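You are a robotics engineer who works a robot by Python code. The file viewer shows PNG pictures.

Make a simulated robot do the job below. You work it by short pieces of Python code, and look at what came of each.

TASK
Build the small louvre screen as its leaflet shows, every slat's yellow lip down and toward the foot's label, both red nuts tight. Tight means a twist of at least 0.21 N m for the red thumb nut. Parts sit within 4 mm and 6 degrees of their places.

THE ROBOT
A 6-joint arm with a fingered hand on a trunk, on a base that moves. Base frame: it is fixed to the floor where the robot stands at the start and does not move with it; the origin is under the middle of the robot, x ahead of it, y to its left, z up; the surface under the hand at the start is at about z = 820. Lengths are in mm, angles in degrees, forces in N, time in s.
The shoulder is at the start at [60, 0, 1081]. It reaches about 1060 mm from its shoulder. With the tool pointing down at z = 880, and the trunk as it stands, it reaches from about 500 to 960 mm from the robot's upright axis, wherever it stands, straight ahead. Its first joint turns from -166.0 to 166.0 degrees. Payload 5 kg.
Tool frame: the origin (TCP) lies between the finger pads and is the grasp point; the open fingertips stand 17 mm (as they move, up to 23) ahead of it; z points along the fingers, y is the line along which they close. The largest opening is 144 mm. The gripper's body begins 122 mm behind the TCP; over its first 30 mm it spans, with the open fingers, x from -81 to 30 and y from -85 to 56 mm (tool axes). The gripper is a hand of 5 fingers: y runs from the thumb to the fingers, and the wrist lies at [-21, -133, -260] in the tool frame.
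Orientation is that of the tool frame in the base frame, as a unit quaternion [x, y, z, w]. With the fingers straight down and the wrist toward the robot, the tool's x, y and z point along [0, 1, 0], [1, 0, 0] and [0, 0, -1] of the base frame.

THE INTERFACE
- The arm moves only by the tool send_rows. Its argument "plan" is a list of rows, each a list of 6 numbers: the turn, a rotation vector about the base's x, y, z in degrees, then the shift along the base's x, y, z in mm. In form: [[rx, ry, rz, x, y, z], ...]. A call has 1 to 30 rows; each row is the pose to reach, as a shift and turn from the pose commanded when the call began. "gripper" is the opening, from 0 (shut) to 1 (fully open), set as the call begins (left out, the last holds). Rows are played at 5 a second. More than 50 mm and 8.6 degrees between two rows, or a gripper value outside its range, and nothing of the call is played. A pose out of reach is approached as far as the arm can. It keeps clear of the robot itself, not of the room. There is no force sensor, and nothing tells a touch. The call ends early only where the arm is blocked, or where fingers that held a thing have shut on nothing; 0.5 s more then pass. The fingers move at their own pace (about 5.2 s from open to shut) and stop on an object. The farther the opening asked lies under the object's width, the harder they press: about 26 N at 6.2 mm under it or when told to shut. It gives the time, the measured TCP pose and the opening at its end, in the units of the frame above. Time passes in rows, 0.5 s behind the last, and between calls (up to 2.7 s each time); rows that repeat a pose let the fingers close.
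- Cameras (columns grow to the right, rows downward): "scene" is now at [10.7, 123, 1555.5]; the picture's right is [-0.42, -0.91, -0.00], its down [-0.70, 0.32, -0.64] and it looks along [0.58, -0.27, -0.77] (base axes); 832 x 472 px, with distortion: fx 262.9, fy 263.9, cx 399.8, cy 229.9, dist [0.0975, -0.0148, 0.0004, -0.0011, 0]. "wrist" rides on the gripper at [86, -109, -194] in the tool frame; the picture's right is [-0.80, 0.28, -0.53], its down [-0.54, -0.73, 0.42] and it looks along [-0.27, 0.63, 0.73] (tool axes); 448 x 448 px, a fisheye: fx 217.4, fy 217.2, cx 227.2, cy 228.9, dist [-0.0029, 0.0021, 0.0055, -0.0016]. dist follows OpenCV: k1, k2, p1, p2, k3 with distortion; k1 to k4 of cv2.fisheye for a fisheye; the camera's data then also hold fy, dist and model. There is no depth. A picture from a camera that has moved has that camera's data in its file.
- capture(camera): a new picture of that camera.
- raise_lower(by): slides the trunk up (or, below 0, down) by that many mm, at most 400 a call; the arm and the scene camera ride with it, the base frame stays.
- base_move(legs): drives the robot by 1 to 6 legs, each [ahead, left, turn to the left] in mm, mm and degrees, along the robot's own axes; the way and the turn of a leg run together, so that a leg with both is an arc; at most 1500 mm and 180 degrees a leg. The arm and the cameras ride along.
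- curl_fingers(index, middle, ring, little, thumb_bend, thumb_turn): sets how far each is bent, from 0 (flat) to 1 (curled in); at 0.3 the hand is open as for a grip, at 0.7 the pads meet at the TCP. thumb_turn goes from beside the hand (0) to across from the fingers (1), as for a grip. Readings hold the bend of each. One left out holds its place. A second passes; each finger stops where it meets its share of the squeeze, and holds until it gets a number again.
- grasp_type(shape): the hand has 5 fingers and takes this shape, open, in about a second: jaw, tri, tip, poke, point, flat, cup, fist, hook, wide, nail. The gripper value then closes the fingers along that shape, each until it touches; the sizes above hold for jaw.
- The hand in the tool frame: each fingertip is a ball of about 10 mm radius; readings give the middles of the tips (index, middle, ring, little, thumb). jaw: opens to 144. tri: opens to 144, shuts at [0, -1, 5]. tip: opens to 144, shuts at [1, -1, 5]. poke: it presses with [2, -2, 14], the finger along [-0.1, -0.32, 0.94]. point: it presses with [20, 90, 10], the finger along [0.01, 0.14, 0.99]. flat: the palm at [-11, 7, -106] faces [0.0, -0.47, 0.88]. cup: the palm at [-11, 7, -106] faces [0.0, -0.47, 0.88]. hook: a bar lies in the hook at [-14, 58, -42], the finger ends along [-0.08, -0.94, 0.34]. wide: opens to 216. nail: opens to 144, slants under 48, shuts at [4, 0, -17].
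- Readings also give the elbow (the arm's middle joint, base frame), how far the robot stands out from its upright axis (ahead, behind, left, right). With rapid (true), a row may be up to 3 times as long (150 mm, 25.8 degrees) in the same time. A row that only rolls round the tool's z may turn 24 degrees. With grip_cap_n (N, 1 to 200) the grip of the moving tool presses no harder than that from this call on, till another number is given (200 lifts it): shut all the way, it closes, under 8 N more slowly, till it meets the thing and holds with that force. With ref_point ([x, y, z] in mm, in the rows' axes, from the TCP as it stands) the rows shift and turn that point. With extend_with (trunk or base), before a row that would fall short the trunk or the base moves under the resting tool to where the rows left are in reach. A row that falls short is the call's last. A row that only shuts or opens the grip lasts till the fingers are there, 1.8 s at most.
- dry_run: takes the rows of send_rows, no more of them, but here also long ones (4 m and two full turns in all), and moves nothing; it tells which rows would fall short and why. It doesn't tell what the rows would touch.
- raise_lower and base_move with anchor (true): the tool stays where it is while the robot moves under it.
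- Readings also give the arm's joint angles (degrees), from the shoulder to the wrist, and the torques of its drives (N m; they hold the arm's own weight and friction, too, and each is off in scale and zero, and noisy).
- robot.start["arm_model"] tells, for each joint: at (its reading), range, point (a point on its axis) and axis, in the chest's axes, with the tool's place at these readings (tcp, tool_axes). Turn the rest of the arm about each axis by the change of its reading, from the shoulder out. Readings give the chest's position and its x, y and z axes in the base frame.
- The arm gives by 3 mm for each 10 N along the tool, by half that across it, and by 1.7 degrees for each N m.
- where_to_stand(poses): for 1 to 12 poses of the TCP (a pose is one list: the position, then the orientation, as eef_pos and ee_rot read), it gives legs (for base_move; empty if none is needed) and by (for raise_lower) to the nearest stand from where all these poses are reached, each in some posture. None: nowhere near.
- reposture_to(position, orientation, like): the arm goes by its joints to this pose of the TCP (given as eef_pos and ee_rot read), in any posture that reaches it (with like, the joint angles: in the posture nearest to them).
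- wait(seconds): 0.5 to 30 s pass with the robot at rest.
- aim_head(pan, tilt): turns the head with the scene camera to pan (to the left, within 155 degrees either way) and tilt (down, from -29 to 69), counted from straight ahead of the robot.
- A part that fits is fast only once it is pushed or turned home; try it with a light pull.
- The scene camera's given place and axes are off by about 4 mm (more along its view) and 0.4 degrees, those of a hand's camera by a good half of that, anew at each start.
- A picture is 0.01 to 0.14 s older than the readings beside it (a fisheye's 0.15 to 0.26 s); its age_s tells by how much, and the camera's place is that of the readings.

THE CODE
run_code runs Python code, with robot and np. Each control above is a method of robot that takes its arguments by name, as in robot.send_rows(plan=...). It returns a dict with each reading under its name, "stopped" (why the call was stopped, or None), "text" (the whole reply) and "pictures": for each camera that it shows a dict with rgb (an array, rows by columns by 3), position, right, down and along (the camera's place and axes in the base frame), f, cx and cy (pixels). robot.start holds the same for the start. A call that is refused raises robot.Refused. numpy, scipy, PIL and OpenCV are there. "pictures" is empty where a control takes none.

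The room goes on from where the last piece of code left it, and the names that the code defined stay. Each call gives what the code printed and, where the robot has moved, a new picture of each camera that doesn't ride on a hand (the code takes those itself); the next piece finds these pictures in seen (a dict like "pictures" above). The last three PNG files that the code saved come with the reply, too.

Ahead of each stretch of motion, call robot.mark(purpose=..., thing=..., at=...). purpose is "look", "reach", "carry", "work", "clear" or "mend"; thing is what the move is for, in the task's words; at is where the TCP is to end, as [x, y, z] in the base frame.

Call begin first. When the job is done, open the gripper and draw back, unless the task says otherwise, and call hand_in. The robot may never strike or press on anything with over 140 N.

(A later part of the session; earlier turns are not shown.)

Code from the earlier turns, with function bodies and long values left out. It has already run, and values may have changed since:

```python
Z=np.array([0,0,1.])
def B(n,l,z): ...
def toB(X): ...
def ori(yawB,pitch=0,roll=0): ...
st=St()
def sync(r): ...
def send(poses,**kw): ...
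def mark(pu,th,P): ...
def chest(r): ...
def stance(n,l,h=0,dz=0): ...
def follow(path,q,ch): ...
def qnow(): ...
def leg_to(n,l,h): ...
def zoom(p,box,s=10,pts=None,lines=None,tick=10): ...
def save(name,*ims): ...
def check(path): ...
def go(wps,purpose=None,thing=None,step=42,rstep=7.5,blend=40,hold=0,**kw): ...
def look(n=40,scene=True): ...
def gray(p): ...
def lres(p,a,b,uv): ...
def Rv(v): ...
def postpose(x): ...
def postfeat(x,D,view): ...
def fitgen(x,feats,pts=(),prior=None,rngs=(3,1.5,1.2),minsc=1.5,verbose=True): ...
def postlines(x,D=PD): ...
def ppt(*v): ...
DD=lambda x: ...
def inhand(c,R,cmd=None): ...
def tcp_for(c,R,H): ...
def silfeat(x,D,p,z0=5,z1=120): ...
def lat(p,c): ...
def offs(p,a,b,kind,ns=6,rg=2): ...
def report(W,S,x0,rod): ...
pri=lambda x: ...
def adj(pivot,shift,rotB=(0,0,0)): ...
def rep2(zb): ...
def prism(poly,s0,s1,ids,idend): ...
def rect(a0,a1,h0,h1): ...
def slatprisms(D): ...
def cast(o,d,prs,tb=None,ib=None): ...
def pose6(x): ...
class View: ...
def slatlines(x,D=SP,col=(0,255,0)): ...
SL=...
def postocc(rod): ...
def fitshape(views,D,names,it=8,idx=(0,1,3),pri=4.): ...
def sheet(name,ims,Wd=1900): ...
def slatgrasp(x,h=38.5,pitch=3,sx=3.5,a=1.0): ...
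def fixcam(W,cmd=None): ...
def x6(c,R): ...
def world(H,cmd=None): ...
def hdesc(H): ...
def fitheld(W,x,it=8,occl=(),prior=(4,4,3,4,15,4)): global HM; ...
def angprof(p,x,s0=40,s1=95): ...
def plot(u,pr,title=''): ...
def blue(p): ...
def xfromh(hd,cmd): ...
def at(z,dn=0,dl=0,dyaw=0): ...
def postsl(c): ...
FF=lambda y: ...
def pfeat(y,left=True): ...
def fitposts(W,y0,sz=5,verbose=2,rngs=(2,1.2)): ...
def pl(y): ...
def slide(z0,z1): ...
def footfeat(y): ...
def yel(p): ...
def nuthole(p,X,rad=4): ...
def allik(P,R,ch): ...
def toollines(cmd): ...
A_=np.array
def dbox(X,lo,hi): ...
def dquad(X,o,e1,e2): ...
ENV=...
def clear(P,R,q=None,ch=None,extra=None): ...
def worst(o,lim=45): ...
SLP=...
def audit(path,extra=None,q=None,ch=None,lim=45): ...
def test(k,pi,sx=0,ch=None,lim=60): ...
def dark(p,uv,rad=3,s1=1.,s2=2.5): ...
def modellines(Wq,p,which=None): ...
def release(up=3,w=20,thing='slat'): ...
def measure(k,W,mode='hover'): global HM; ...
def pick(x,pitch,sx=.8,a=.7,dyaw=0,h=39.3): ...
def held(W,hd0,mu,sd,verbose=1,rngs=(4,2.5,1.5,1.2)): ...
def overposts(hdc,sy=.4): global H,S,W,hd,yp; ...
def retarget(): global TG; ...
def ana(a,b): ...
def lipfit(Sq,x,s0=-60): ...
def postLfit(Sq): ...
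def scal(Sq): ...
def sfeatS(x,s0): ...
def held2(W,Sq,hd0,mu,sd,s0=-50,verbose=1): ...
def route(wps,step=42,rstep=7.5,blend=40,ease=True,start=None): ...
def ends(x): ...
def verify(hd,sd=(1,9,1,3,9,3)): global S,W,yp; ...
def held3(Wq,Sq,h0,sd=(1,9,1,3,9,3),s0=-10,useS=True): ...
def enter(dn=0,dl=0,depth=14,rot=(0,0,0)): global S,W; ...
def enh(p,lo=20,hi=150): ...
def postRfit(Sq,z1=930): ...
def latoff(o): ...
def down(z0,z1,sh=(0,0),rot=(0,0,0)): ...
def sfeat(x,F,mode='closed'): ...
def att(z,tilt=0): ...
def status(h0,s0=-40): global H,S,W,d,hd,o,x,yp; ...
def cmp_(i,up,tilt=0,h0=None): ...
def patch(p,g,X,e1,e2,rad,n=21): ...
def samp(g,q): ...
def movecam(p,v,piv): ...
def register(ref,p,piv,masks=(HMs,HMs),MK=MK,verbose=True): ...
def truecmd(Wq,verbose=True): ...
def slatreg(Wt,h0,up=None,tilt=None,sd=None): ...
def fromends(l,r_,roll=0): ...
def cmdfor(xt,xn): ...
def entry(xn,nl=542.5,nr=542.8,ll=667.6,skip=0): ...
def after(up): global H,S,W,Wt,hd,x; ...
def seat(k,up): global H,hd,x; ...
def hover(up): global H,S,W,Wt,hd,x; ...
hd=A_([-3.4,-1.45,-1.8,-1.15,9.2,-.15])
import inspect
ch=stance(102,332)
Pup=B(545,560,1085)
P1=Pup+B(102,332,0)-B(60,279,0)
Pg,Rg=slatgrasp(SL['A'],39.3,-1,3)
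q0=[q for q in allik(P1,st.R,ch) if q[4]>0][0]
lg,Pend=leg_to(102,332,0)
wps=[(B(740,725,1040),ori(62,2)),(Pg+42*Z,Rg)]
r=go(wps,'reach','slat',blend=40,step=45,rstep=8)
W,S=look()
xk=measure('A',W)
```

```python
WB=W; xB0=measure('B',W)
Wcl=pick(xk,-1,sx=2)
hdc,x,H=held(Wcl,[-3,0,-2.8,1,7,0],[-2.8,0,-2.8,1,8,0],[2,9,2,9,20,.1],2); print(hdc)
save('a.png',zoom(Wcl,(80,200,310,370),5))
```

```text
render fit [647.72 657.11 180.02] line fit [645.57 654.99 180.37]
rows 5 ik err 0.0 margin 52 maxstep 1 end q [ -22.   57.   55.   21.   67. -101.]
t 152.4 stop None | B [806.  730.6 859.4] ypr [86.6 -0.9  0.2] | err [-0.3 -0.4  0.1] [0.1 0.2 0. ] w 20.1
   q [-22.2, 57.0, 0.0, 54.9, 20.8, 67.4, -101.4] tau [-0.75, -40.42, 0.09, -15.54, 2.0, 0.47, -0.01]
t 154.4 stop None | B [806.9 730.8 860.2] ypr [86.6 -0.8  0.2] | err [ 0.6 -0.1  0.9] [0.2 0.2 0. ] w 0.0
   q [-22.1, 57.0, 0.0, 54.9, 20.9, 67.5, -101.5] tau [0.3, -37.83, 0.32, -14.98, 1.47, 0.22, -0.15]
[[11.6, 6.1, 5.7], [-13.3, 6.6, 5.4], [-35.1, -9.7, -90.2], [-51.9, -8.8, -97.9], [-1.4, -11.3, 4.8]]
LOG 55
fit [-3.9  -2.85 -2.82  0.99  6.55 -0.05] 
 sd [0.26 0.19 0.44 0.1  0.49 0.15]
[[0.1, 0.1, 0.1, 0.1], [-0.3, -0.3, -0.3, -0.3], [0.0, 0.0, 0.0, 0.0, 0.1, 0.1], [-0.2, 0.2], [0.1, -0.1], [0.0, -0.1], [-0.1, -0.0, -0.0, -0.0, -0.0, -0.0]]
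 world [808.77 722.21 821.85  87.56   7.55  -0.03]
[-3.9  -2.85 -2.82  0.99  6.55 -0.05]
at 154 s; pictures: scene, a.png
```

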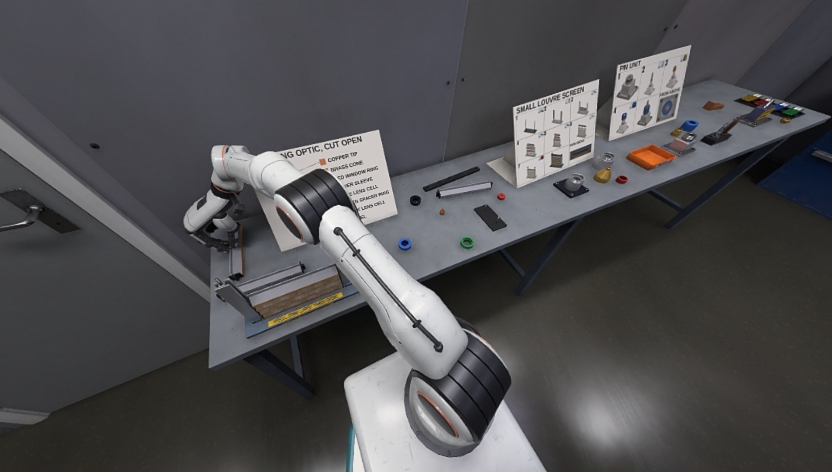

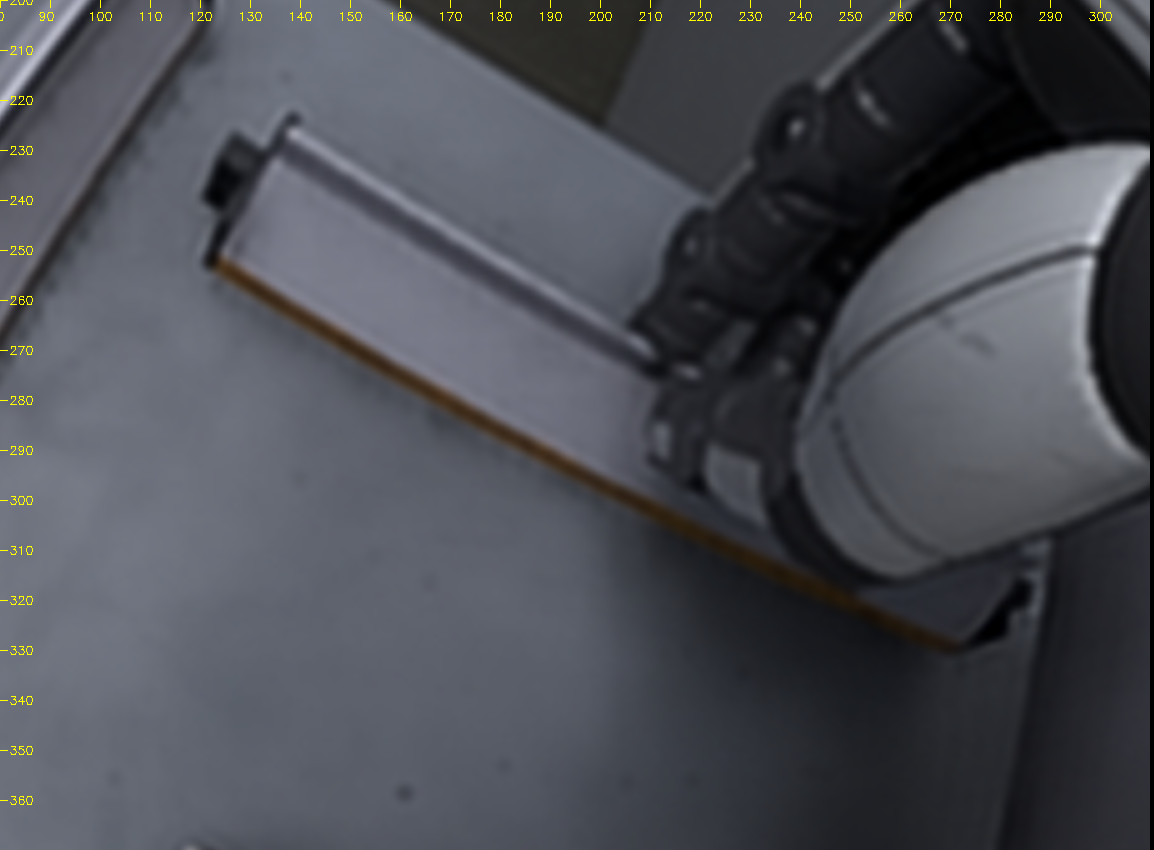

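```python
TG=A_([542.8,558.3,1017,0,0,0]); up=float(hdc[2])
wps=[(st.P+B(-5,2,70),st.R),(B(730,700,1085),ori(62,2)),(B(620,610,1112),ori(22,5)),att(1066),att(1047)]
audit([(st.P,st.R)]+route(wps,42,7.5,40),(H,SLP),lim=60)
```

```text
rows 18 ik 0.0 margin 17 end [-43. -21. 130. -56.  53.  54.] {'postR': (30, 'load', 0.98), 'rodR': (7, 'load', 0.96), 'postL': (30, 'load', 0.98), 'rodL': (9, 'load', 0.98), 'leaf1': (18, 'arm4', 0.0), 'wall': (29, 'load', 0.0)}
at 154 s; pictures: none, as the robot has not moved
```

```python
r=go(wps,'carry','slat')
hover(up)
```

```text
rows 17 ik err 0.0 margin 17 maxstep 17 end q [-43. -21. 130. -56.  53.  54.]
t 158.9 stop None | B [ 546.1  560.8 1085.7] ypr [-0.7  6.5  0.1] | err [-0.3 -0.3  0.4] [-0.1  0.   0.3] w 0.0
   q [-43.3, -21.1, 0.0, 130.1, -56.4, 52.9, 53.9] tau [-0.58, -11.42, -0.06, -17.34, -1.73, -1.5, 0.01]
LOG 56
  reg [ 0.13 -0.38 -0.2  -0.19 -0.03  0.46] n 18 rms 0.12 sd [0.41 0.32 0.48]
  posts [ 541.34  683.35  540.95  433.62 1015.94]
  hand [-2.62 -0.89 -4.82  3.08  9.56 -0.58] world [ 2.52  2.99 -0.97] ends [ 537.8  669.  1043.2] [ 547.6  449.3 1046.9]
  hand [-3.7  -1.38 -2.82  3.63  8.17  0.48] world [3.07 1.6  0.02] ends [ 536.3  669.2 1046.9] [ 548.1  449.5 1046.8]
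  hand [-3.64 -0.98 -2.82  3.33  8.21 -0.2 ] world [ 2.77  1.64 -0.62] ends [ 536.9  669.2 1045.7] [ 547.6  449.5 1048. ]
at 159 s; pictures: scene, a.png
```

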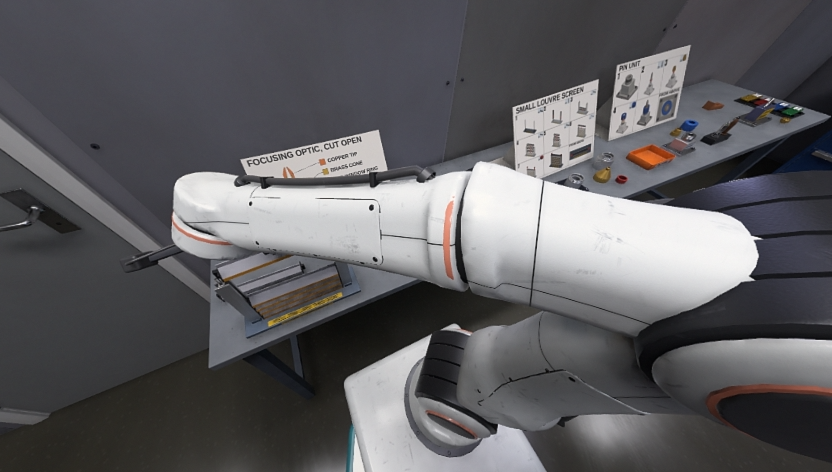

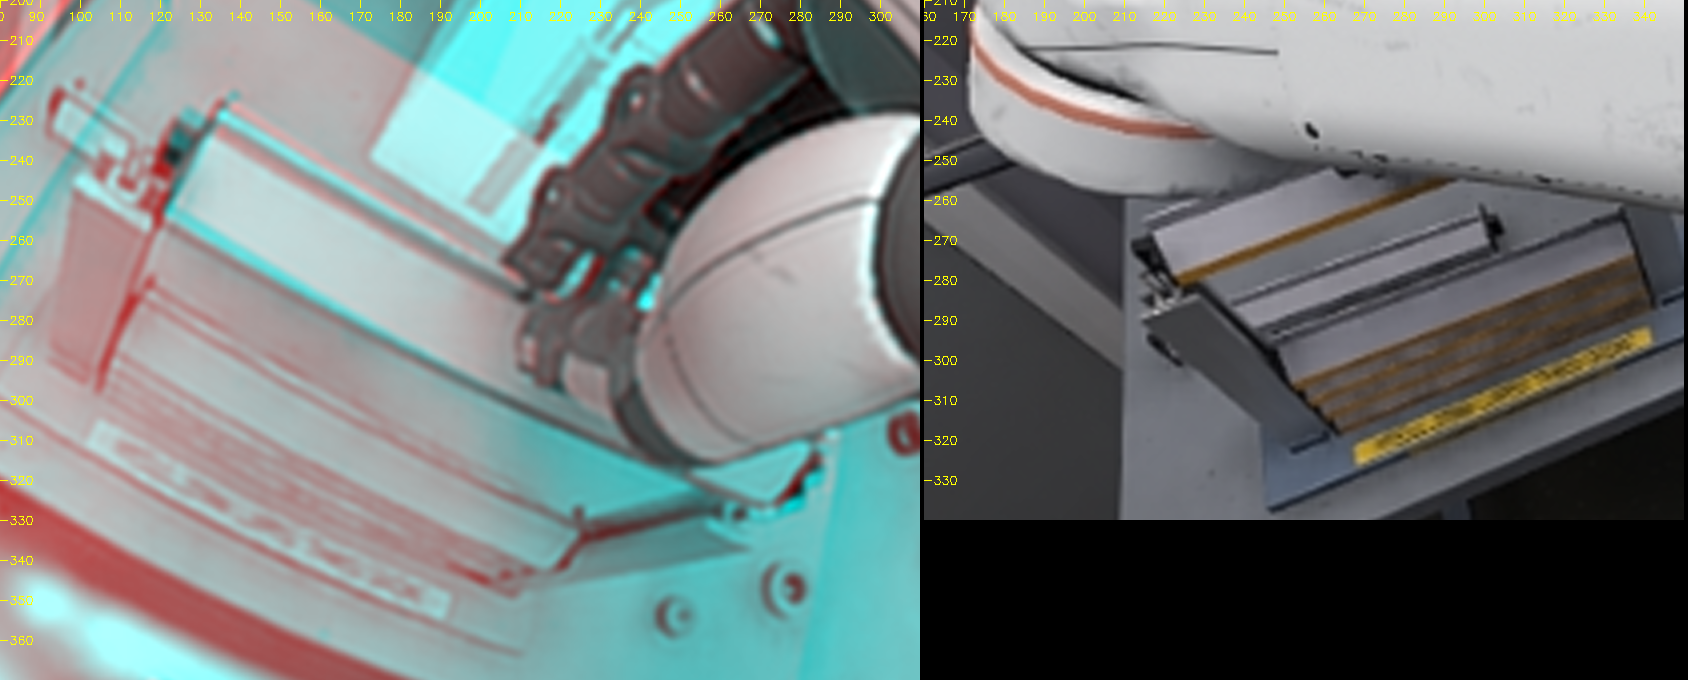

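```python
hd,x,H=slatreg(Wt,hd,up,0.1)
entry(x,542.0,542.2,667.5)
after(up)
```

```text
hand [-3.67 -1.12 -2.82  3.47  8.14  0.1 ] world [ 2.91  1.58 -0.33] ends [ 536.6  669.2 1046.2] [ 547.9  449.5 1047.5]
t 161.0 stop None | B [ 546.   560.6 1051.1] ypr [-3.9  7.9  0.3] | err [ 0.7  0.4 -1.4] [-0.3  0.2  0. ] w 0.0
   q [-45.2, -19.4, 0.0, 134.0, -63.3, 51.3, 66.4] tau [-0.52, -12.1, 0.16, -16.69, -1.83, -1.07, 0.03]
LOG 57
  reg [ 1.52 -0.08 -0.21 -0.13  0.24  0.24] n 19 rms 0.08 sd [0.29 0.27 0.44]
  hand [-3.73 -1.96 -2.82  3.01  8.3   0.64] world [-0.61  0.42  0.68] ends [ 544.3  668.8 1015.3] [ 541.9  448.8 1012.7]
  change [-0.06 -0.84  0.   -0.46  0.16  0.54]
at 161 s; pictures: scene, a.png
```

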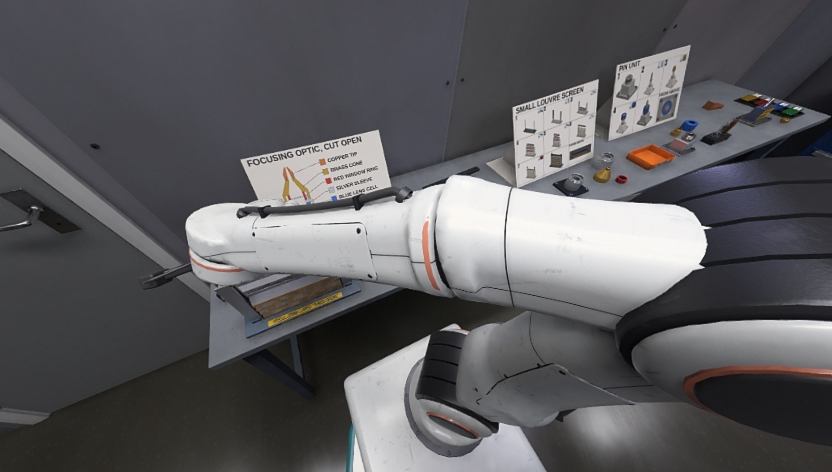

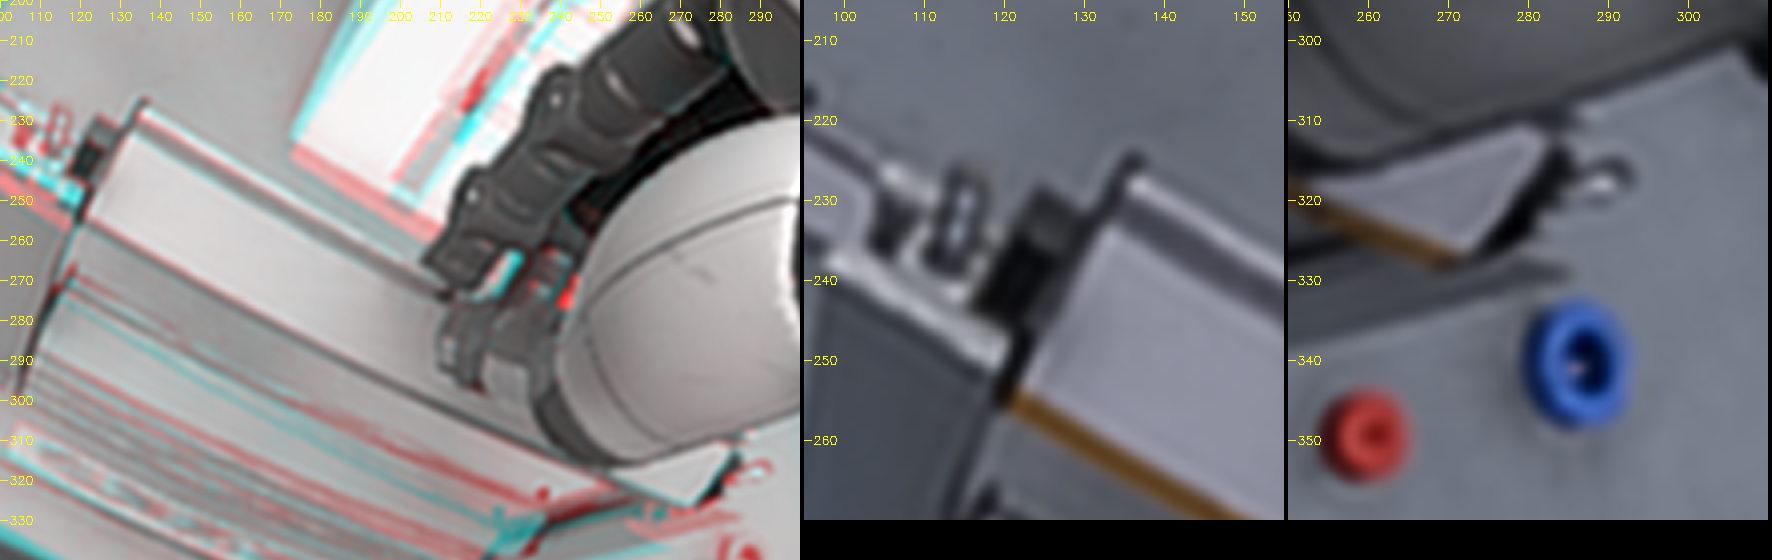

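```python
seat(4,up)
```

```text
t 162.1 stop None | B [ 544.3  560.3 1039.4] ypr [-3.3  8.3  0.2] | err [-0.4  0.6 -1.1] [ 0.   0.2 -0.1] w 0.0
   q [-45.5, -18.9, 0.0, 135.6, -65.2, 49.7, 69.5] tau [-0.87, -11.11, 0.32, -16.78, -1.87, -0.82, 0.0]
LOG 58
  reg [ 1.56 -0.18  0.04  0.04  0.21  0.1 ] n 19 rms 0.12 sd [0.25 0.28 0.43]
  hand [-4.02 -1.73 -2.82  3.28  8.43  0.45] world [0.12 0.11 0.21] ends [ 542.3  668.1 1002.6] [ 542.7  448.1 1001.8]
  change [-0.29  0.24 -0.    0.27  0.14 -0.2 ]
rows 6 ik err 0.0 margin 6 maxstep 4 end q [-45. -12. 141. -76.  42.  88.]
t 163.6 stop None | B [544.6 560.1 967.7] ypr [-3.3  8.5  0.3] | err [-0.1  0.4 -1.1] [ 0.1  0.1 -0.1] w 0.0
   q [-45.6, -12.2, 0.0, 141.2, -76.0, 42.2, 88.2] tau [-1.1, -11.09, 0.11, -13.83, -1.28, -0.23, -0.03]
LOG 59
 world [540.9  558.01 930.44  -0.1    0.07  -0.19]
at 164 s; pictures: scene, a.png, b.png
```

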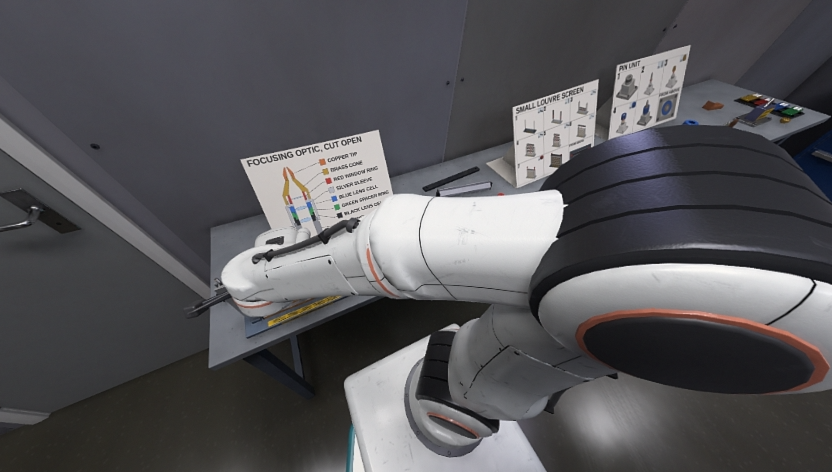

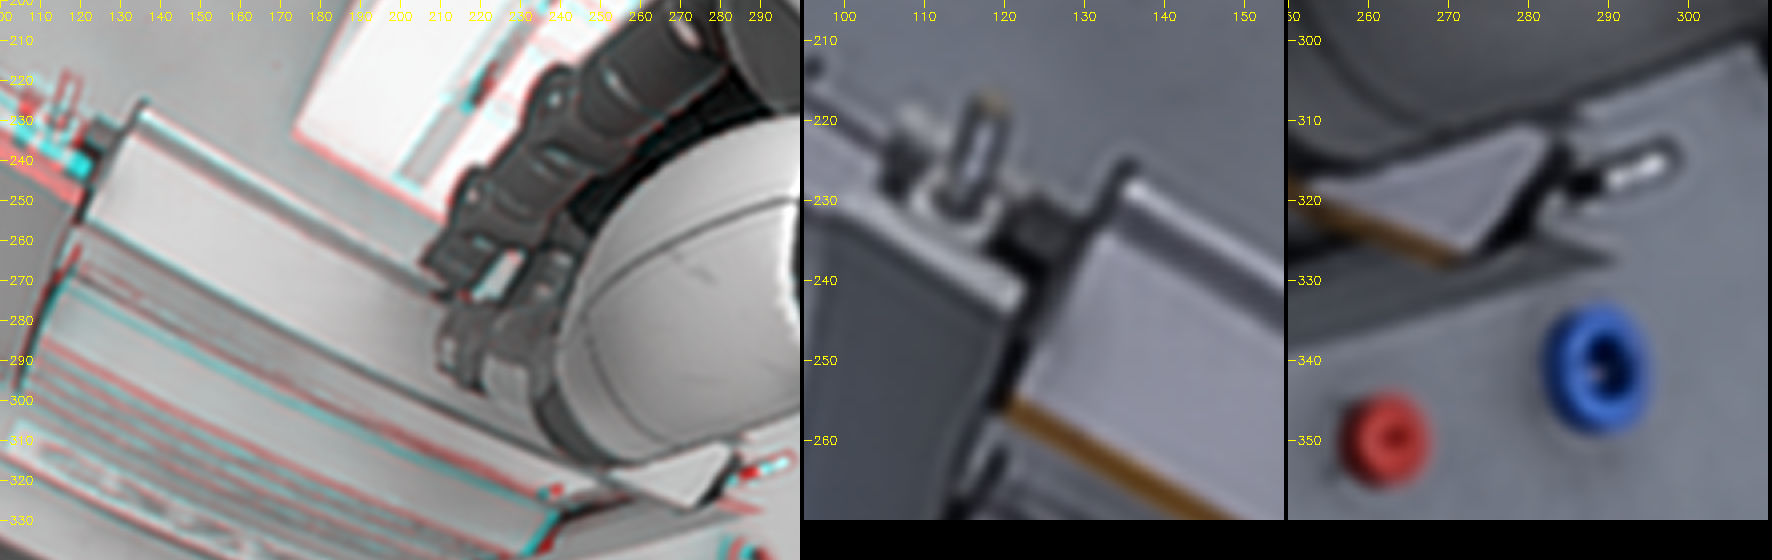

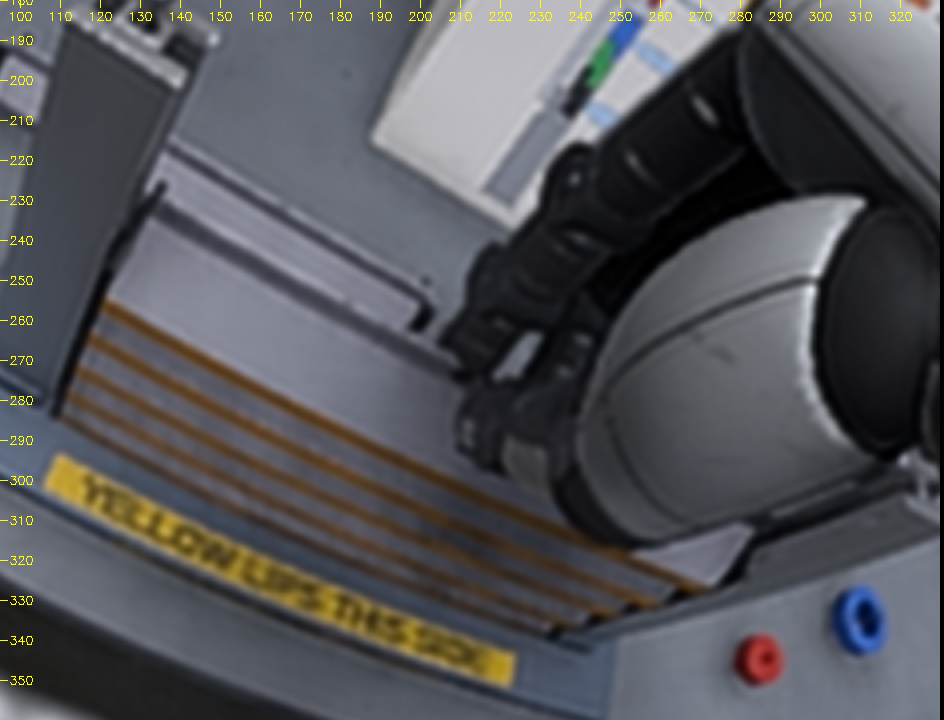

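```python
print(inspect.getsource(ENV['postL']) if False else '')
def boxd(lo,hi):
    lo=A_(lo,float); hi=A_(hi,float)
    return lambda X: np.linalg.norm(np.maximum(np.maximum(lo-X,X-hi),0),axis=-1)
ENV['stack']=boxd([512,445,820],[556,672,975])
SL['B']=[646.8,656.0,820,-180.0,0,0]
Pg,Rg=slatgrasp(SL['B'],39.3,3,.8)
Pup=B(545,560,1070)
wps=[(Pup,st.R),(B(565,575,1100),ori(-40,7)),(B(610,615,1100),ori(-110,4)),(B(655,650,1060),ori(-165,3)),(B(652,655,990),ori(-180,3)),(Pg+42*Z,Rg)]
path=route(wps,45,8.2,30)
audit(path[3:]+[(Pg,Rg)],lim=70)
qs,e,m=follow(path,qnow(),chest(st.r)); print(np.round(qs))
```

```text
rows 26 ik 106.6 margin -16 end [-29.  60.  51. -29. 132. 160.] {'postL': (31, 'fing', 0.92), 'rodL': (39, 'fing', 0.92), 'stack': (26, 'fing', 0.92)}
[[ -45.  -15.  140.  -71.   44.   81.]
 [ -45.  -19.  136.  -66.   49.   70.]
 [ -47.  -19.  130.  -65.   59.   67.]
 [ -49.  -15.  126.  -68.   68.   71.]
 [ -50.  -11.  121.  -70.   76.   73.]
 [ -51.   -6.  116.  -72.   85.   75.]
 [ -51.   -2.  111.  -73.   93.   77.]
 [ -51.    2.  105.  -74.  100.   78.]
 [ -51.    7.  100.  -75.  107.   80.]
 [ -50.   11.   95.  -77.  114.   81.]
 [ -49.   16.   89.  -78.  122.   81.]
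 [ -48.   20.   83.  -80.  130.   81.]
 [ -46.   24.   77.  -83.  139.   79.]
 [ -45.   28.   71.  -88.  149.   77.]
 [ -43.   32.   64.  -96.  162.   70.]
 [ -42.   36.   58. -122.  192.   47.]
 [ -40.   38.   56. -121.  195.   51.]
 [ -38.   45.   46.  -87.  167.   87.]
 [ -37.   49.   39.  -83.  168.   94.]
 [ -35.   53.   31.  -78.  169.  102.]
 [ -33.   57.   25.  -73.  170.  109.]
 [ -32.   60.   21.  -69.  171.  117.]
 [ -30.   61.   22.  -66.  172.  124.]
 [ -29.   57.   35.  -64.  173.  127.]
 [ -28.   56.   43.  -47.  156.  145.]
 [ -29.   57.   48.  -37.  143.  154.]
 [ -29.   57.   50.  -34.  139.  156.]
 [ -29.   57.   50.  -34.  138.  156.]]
at 164 s; pictures: none, as the robot has not moved
```

```python
print([j['range'] for j in robot.start['arm_model']['joints']] if 'joints' in robot.start['arm_model'] else robot.start['arm_model'])
for p1,p2 in ((-6,-8),(-10,-10),(-14,-12)):
    wps=[(Pup,st.R),(B(560,570,1092),ori(-40,2)),(B(600,600,1080),ori(-105,p1)),(B(650,640,1030),ori(-160,p2)),(B(655,655,970),ori(-180,-3)),(Pg+42*Z,Rg)]
    path=route(wps,45,8.2,30)
    audit(path[3:]+[(Pg,Rg)],lim=70)
    qs,e,m=follow(path,qnow(),chest(st.r)); print(np.round(qs).max(0),np.round(qs).min(0),np.abs(np.diff(qs,axis=0)).max(0).round())
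```

```text
{'at': [59.2, -7.52, 0.0, 112.87, 17.64, 69.84, -93.39], 'range': [[-164.0, 164.0], [-84.0, 118.0], [0.0, 0.0], [2.0, 147.0], [-164.0, 164.0], [-164.0, 164.0], [-172.0, 172.0]], 'point': [[59.8, 0.3, -171.4], [59.8, 0.4, 0.3], [52.7, 12.3, 105.5], [55.9, 6.9, 356.1], [126.0, -110.7, 359.1], [263.8, -341.8, 285.4], [305.9, -341.8, 229.5]], 'axis': [[0.0002, -0.0003, -1.0], [0.8589, 0.5121, 0.0], [0.0, 0.0, 0.0], [0.8589, 0.5121, 0.0], [0.4939, -0.8284, -0.2643], [0.9913, -0.0513, 0.1209], [0.6019, -0.0004, -0.7986]], 'slides': [False, False, False, False, False, False, False], 'tcp': [397.1, -320.6, 25.2], 'tool_axes': [[0.0001, 1.0, -0.0004], [1.0, -0.0001, 0.0001], [0.0001, -0.0004, -1.0]]}
rows 25 ik 0.0 margin 12 end [-29.  60.  51. -29. 132. 160.] {'postL': (31, 'fing', 0.92), 'rodL': (37, 'curl', 0.68), 'stack': (26, 'fing', 0.92)}
[-29.  57. 140. -34. 146. 157.] [-49. -19.  50. -71.  45.  66.] [ 1.  5.  6.  7.  9. 11.]
rows 26 ik 0.0 margin 12 end [-29.  60.  51. -29. 132. 160.] {'postL': (31, 'fing', 0.92), 'rodL': (36, 'curl', 0.68), 'stack': (26, 'fing', 0.92)}
[-29.  57. 140. -34. 140. 157.] [-49. -19.  50. -71.  44.  66.] [ 1.  5.  6.  6.  9. 11.]
rows 26 ik 0.0 margin 12 end [-29.  60.  51. -29. 132. 160.] {'postL': (31, 'fing', 0.92), 'rodL': (34, 'curl', 0.68), 'stack': (26, 'fing', 0.92)}
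[-29.  57. 140. -34. 139. 157.] [-49. -19.  50. -71.  44.  66.] [ 2.  5.  6.  6.  9. 11.]
at 164 s; pictures: none, as the robot has not moved
```

```python
release(1,18)
wps=[(Pup,st.R),(B(560,570,1092),ori(-40,2)),(B(600,600,1082),ori(-105,-9)),(B(652,640,1032),ori(-160,-10)),(B(656,655,970),ori(-180,-3)),(Pg+42*Z,Rg)]
path=route(wps,45,8.2,30); assert check(path)
mark('reach','slat',path[-1][0]); r=send(path)
W,S=look(); xk=measure('B',W)
save('a.png',zoom(W,(0,0,448,448),2),zoom(S,(130,130,400,370),4))
```

```text
t 164.5 stop None | B [544.2 560.1 967.9] ypr [-3.3  8.4  0.2] | err [-0.5  0.4 -1.9] [-0.   0.1 -0.1] w 5.3
   q [-45.6, -12.3, 0.0, 141.2, -75.8, 42.2, 88.0] tau [-0.64, -12.73, 0.45, -14.96, -1.49, -0.09, -0.01]
rows 28 ik err 0.0 margin 7 maxstep 11 end q [-29.  57.  50. -34. 138. 156.]
t 171.1 stop None | B [645.3 654.6 901.9] ypr [179.7   2.9  -0.1] | err [-0.5 -0.6  0.6] [ 0.1 -0.1 -0.4] w 20.5
   q [-28.5, 56.7, 0.0, 50.8, -33.0, 137.6, 156.8] tau [-0.66, -36.69, 0.27, -12.21, 1.17, 1.97, -0.01]
LOG 60
render fit [ 649.76  658.79 -180.5 ] line fit [ 649.21  659.54 -180.37]
at 171 s; pictures: scene, a.png
```

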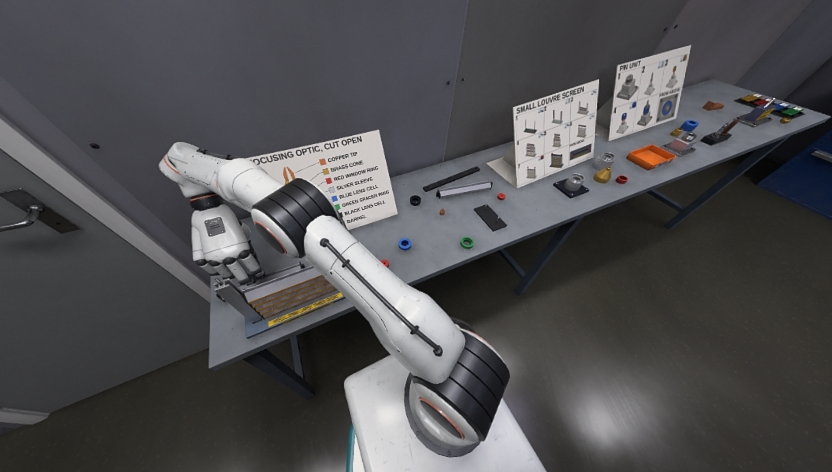

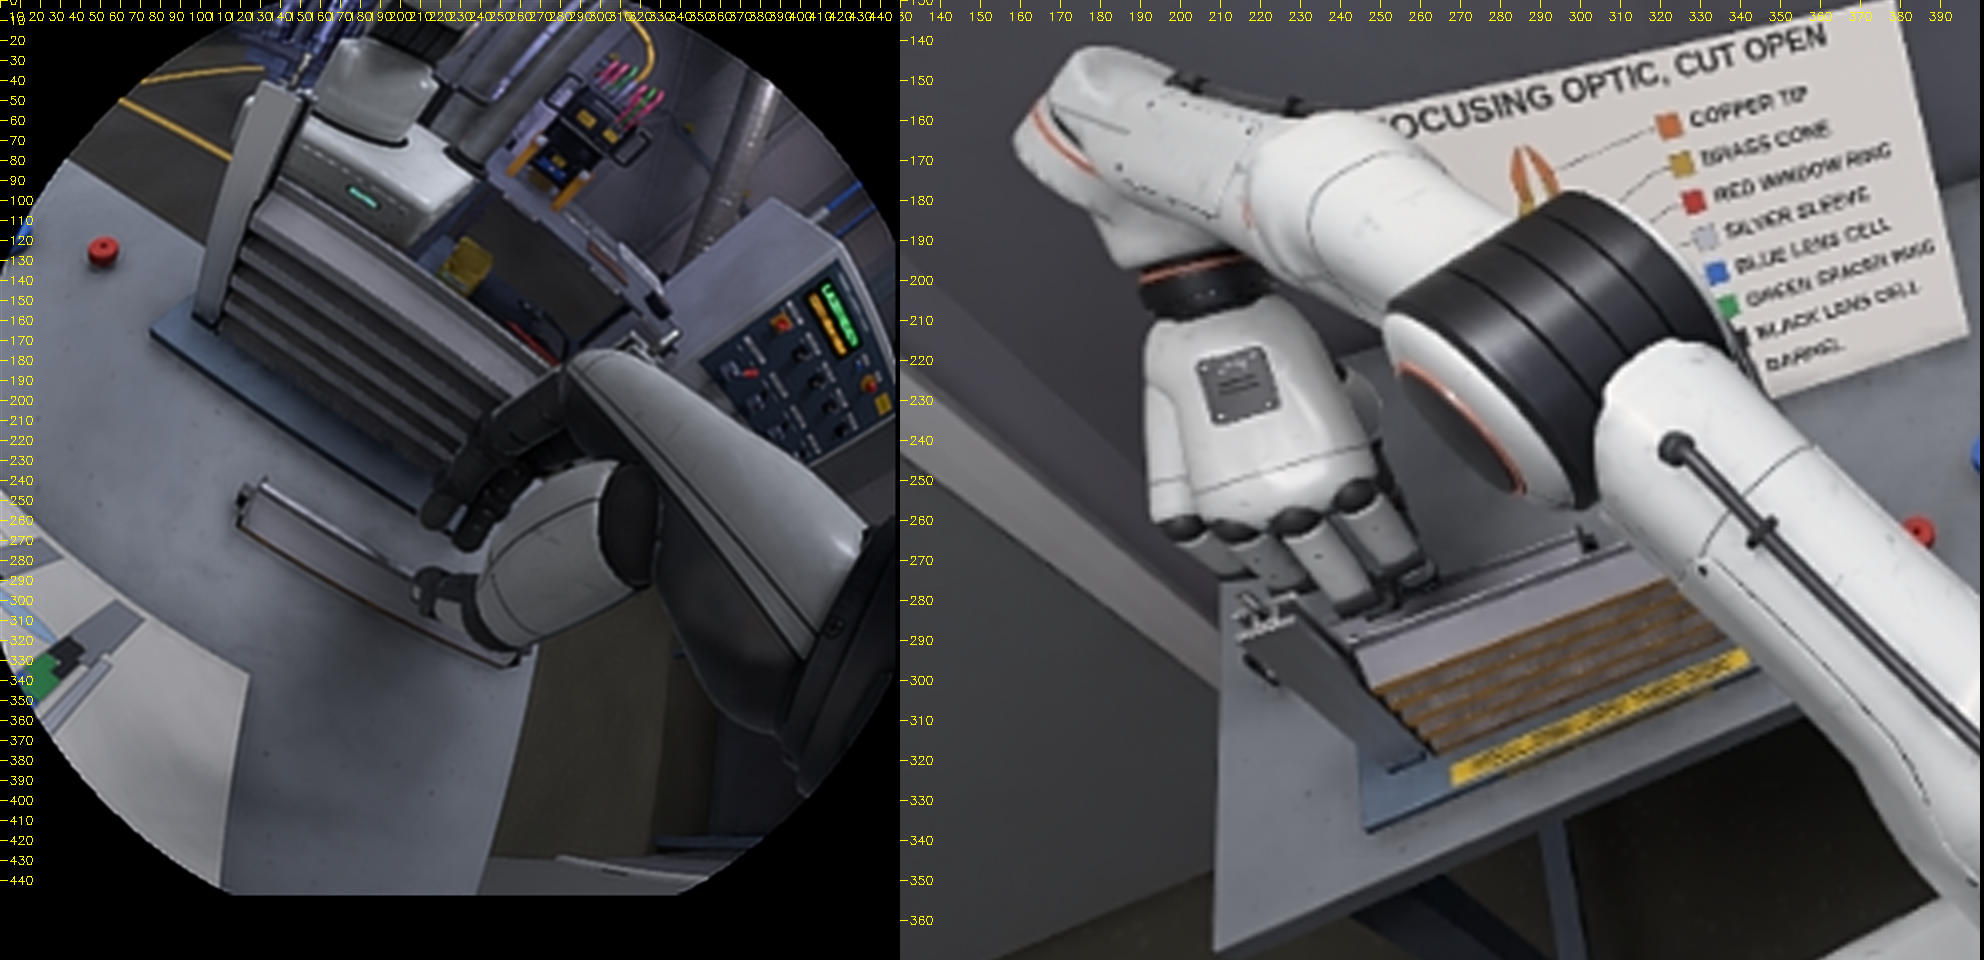

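```python
Wback=W
Wcl=pick(xk,3,sx=.8)
hdc,x,H=held(Wcl,[-3,0,-2.8,1,7,0],[-2.8,0,-2.8,1,8,0],[2,9,2,9,20,.1],2); print(hdc)
save('a.png',zoom(Wcl,(80,200,310,370),5))
up=float(hdc[2])
wps=[(st.P+B(4,0,60),ori(-180,1)),(B(675,655,1000),ori(-177,-7)),(B(675,640,1085),ori(-155,-13)),(B(630,605,1108),ori(-105,-11)),(B(570,572,1110),ori(-35,2)),att(1066),att(1047)]
path=route(wps,42,7.8,30)
audit([(st.P,st.R)]+path,(H,SLP),lim=60); audit([(st.P,st.R)]+path[:-4],(H,SLP),lim=60)
qs,e,m=follow(path,qnow(),chest(st.r)); print(np.round(qs).max(0),np.round(qs).min(0),np.abs(np.diff(qs,axis=0)).max(0).round())
```

```text
rows 5 ik err 0.0 margin 12 maxstep 2 end q [-29.  60.  51. -29. 132. 160.]
t 172.3 stop None | B [649.6 659.5 859. ] ypr [179.7   3.    0.1] | err [ 1.1  0.8 -0.3] [-0.1  0.   0.1] w 20.5
   q [-28.7, 60.5, 0.0, 49.9, -29.7, 132.5, 159.4] tau [-0.49, -37.34, 0.35, -13.05, 1.21, 1.98, -0.02]
t 174.7 stop None | B [649.7 659.6 859.5] ypr [179.9   3.   -0. ] | err [1.2 0.9 0.2] [ 0.  -0.   0.2] w 0.0
   q [-28.7, 60.5, 0.0, 49.9, -29.8, 132.6, 159.3] tau [-0.49, -36.51, 0.11, -12.36, 0.99, 1.8, -0.04]
[[13.3, 6.9, 4.6], [-15.0, 6.0, 5.2], [-36.4, -7.9, -92.4], [-53.0, -7.7, -99.6], [0.4, -10.6, 3.1]]
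LOG 61
fit [-3.52 -0.57 -3.38 -1.21  7.78 -0.05] 
 sd [0.26 0.19 0.42 0.11 0.52 0.15]
[[0.1, 0.1, 0.1, 0.2], [-0.3, -0.3, -0.5, -0.4], [0.1, 0.1, 0.0, 0.0, 0.1, 0.1], [-0.2, 0.2], [0.0, -0.1], [0.0, -0.0], [-0.0, -0.0, -0.0, -0.0, -0.0, -0.0]]
 world [654.76 659.2  820.86 178.43   4.78   0.02]
[-3.52 -0.57 -3.38 -1.21  7.78 -0.05]
rows 30 ik 0.0 margin 10 end [-43. -23. 132. -57.  51.  54.] {'postR': (30, 'load', 0.99), 'rodR': (7, 'load', 0.98), 'postL': (30, 'load', 0.99), 'rodL': (9, 'load', 0.99), 'stack': (29, 'fing', 0.0)}
rows 26 ik 0.0 margin 10 end [-47. -15. 122. -63.  69.  62.] {'postR': (51, 'load', 0.97), 'rodR': (32, 'load', 0.99), 'postL': (34, 'fing', 0.0), 'rodL': (21, 'load', 0.46), 'stack': (29, 'fing', 0.0)}
[-29.  58. 132. -31. 154. 159.] [-47. -23.  47. -66.  51.  52.] [ 2.  4.  4.  7.  8. 10.]
at 175 s; pictures: scene, a.png
```

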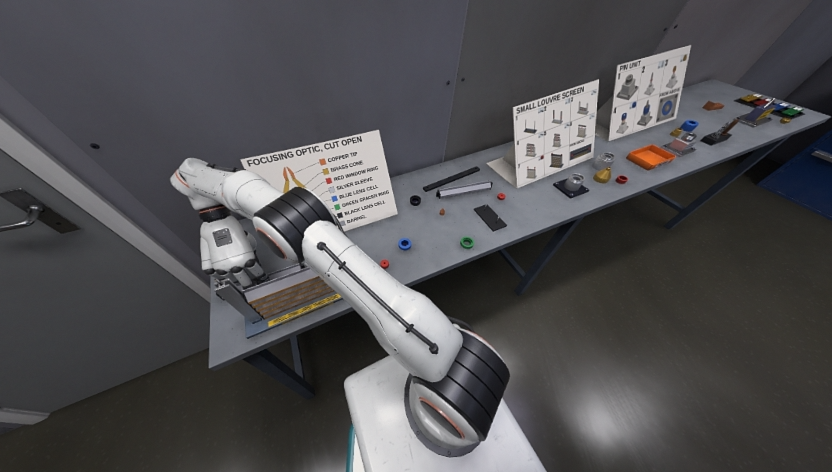

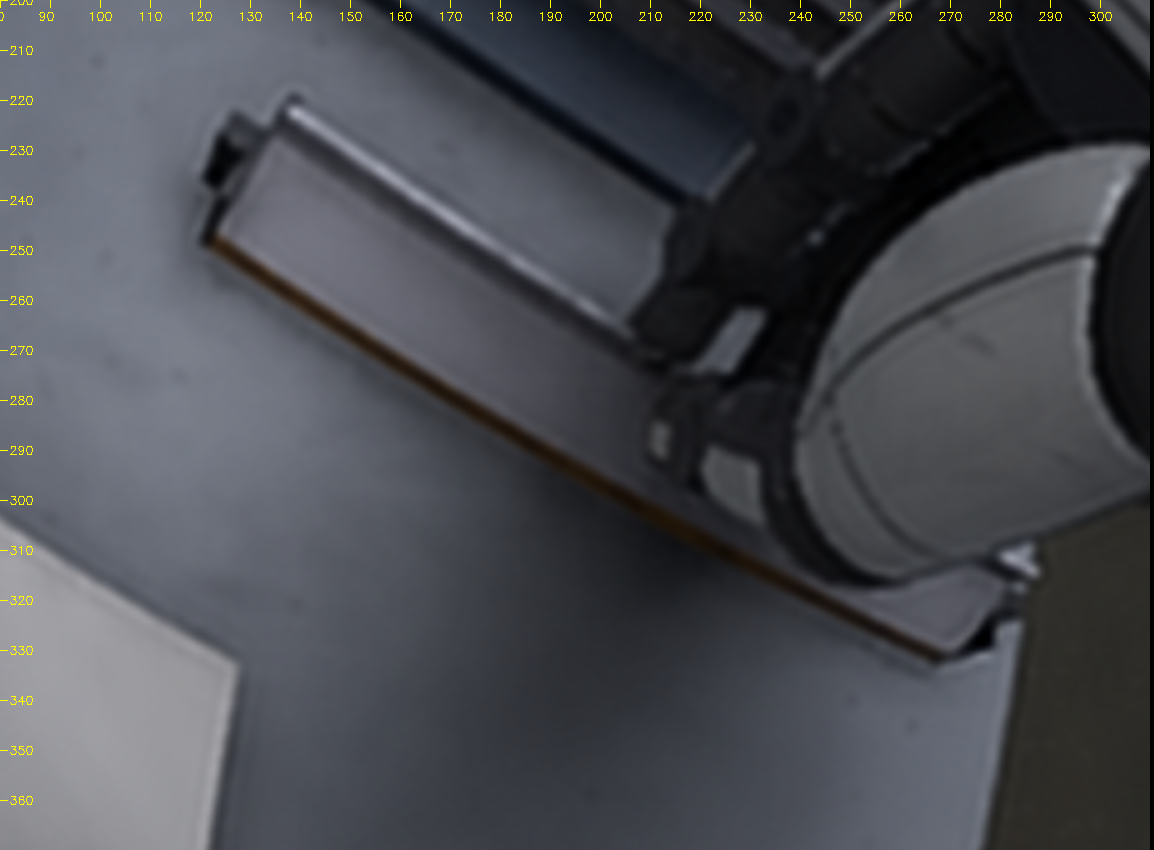

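```python
wps=[(st.P+B(4,0,60),ori(-180,1)),(B(678,648,1000),ori(-178,-8)),(B(680,622,1095),ori(-158,-14)),(B(632,592,1114),ori(-105,-11)),(B(570,568,1112),ori(-35,2)),att(1066),att(1047)]
path=route(wps,43,8.0,30)
audit([(st.P,st.R)]+path[:-4],(H,SLP),lim=60)
qs,e,m=follow(path,qnow(),chest(st.r)); print(len(path),e,m)
assert e<1 and m>6 and len(path)<=30
r=go(wps,'carry','slat',43,8.0,30)
hover(up)
```

```text
rows 26 ik 0.0 margin 12 end [-46. -15. 122. -63.  70.  61.] {'postR': (51, 'load', 0.99), 'rodR': (32, 'load', 0.99), 'postL': (34, 'fing', 0.0), 'rodL': (33, 'load', 0.46), 'stack': (29, 'fing', 0.0)}
29 0.019125139812234095 12.362444145262543
rows 29 ik err 0.0 margin 12 maxstep 11 end q [-43. -23. 132. -57.  51.  54.]
t 181.5 stop None | B [ 546.   560.2 1086. ] ypr [ 1.1  7.7 -0.3] | err [0.2 1.3 0.2] [-0.2  0.1 -0.2] w 0.0
   q [-43.2, -22.3, 0.0, 131.3, -56.9, 51.1, 53.8] tau [-0.41, -11.5, 0.17, -17.7, -1.64, -1.43, 0.01]
LOG 62
  reg [ 0.14 -0.07 -1.21 -0.17 -0.01 -0.1 ] n 18 rms 0.10 sd [0.39 0.33 0.46]
  posts [ 540.7   683.07  540.69  434.05 1015.94]
  hand [-3.37 -1.22 -4.04 -1.44  8.18 -0.25] world [-0.33  0.38 -0.35] ends [ 543.6  667.4 1044.5] [ 542.3  447.4 1045.8]
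  hand [-3.78 -1.41 -3.38 -1.24  7.65  0.12] world [-0.13 -0.15 -0.  ] ends [ 543.   667.4 1045.8] [ 542.5  447.4 1045.8]
  hand [-3.75 -1.14 -3.38 -1.39  7.61 -0.2 ] world [-0.28 -0.19 -0.3 ] ends [ 543.4  667.5 1045.2] [ 542.3  447.5 1046.3]
at 181 s; pictures: scene, a.png
```

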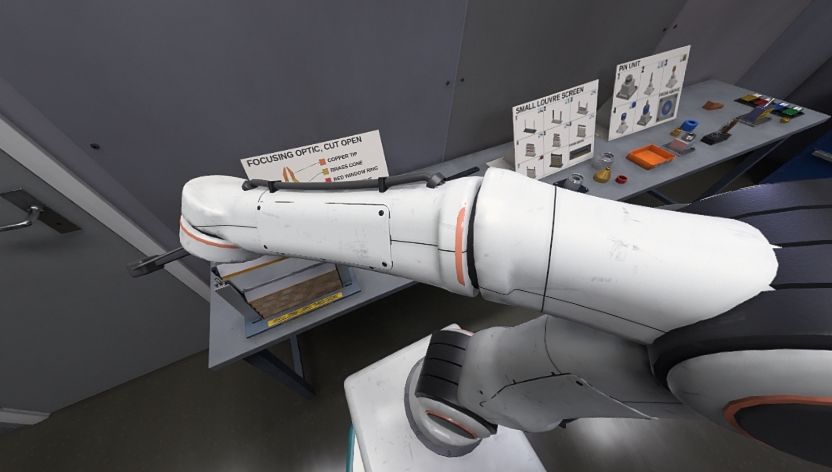

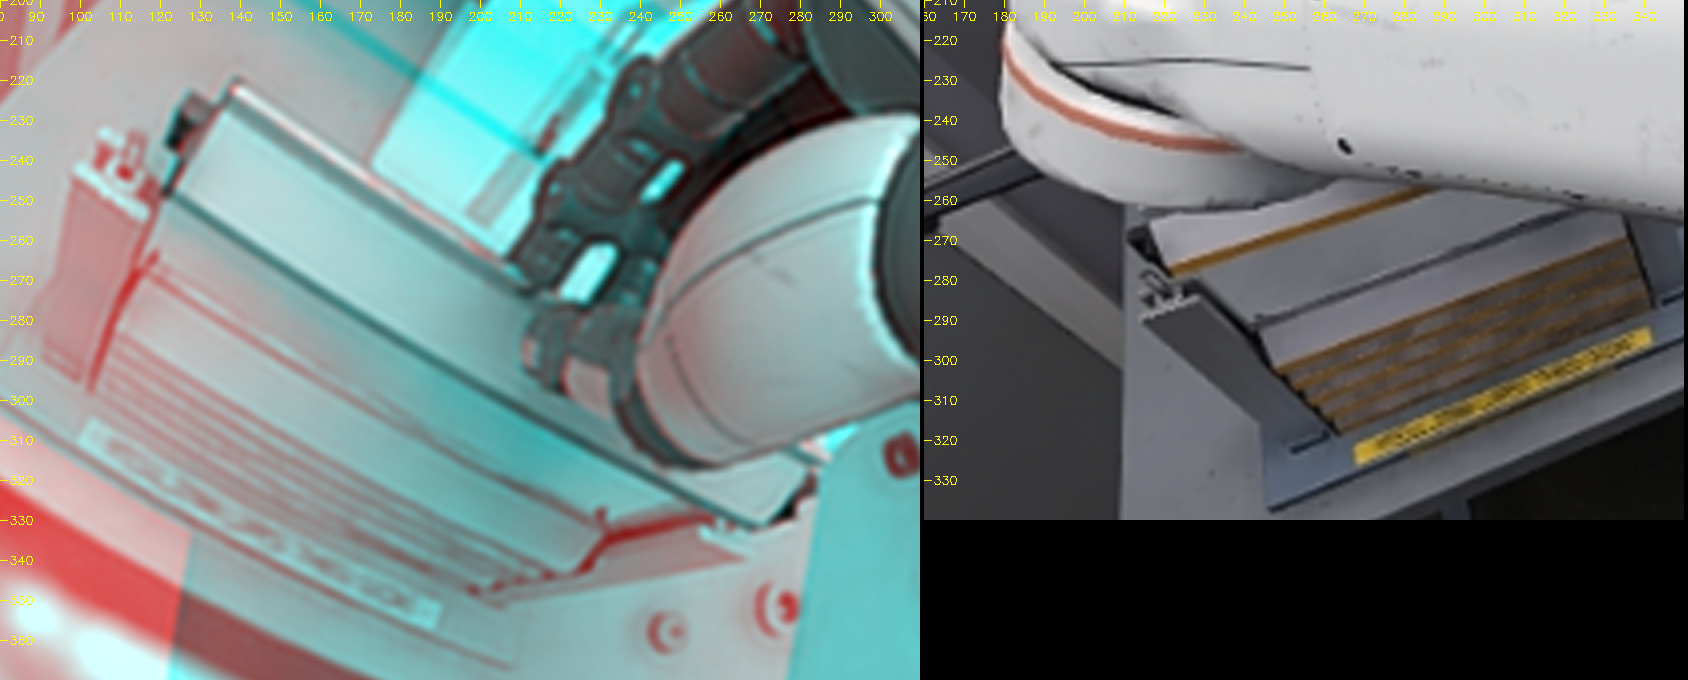

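```python
hd,x,H=slatreg(Wt,hd,up,0.0)
entry(x,541.4,541.7,667.4)
after(up)
```

```text
hand [-3.77 -1.3  -3.38 -1.3   7.63  0.  ] world [-0.18 -0.17 -0.12] ends [ 543.2  667.4 1045.5] [ 542.5  447.4 1046. ]
t 183.8 stop None | B [ 546.6  561.1 1054.8] ypr [ 1.5  7.6 -0.1] | err [1.9 0.8 0.7] [-0.1 -0.  -0. ] w 0.0
   q [-43.1, -20.8, 0.0, 134.7, -59.0, 46.5, 59.7] tau [-0.81, -10.83, 0.32, -17.44, -1.58, -1.16, -0.07]
LOG 63
  reg [ 1.45  0.18  0.18 -0.36  0.35  0.24] n 16 rms 0.10 sd [0.3  0.3  0.41]
  hand [-3.4  -0.57 -3.38 -1.64  9.28  1.38] world [0.07 2.01 1.23] ends [ 541.9  670.5 1017.9] [ 542.   450.5 1013.1]
  change [ 0.37  0.73  0.   -0.35  1.65  1.38]
at 184 s; pictures: scene, a.png
```

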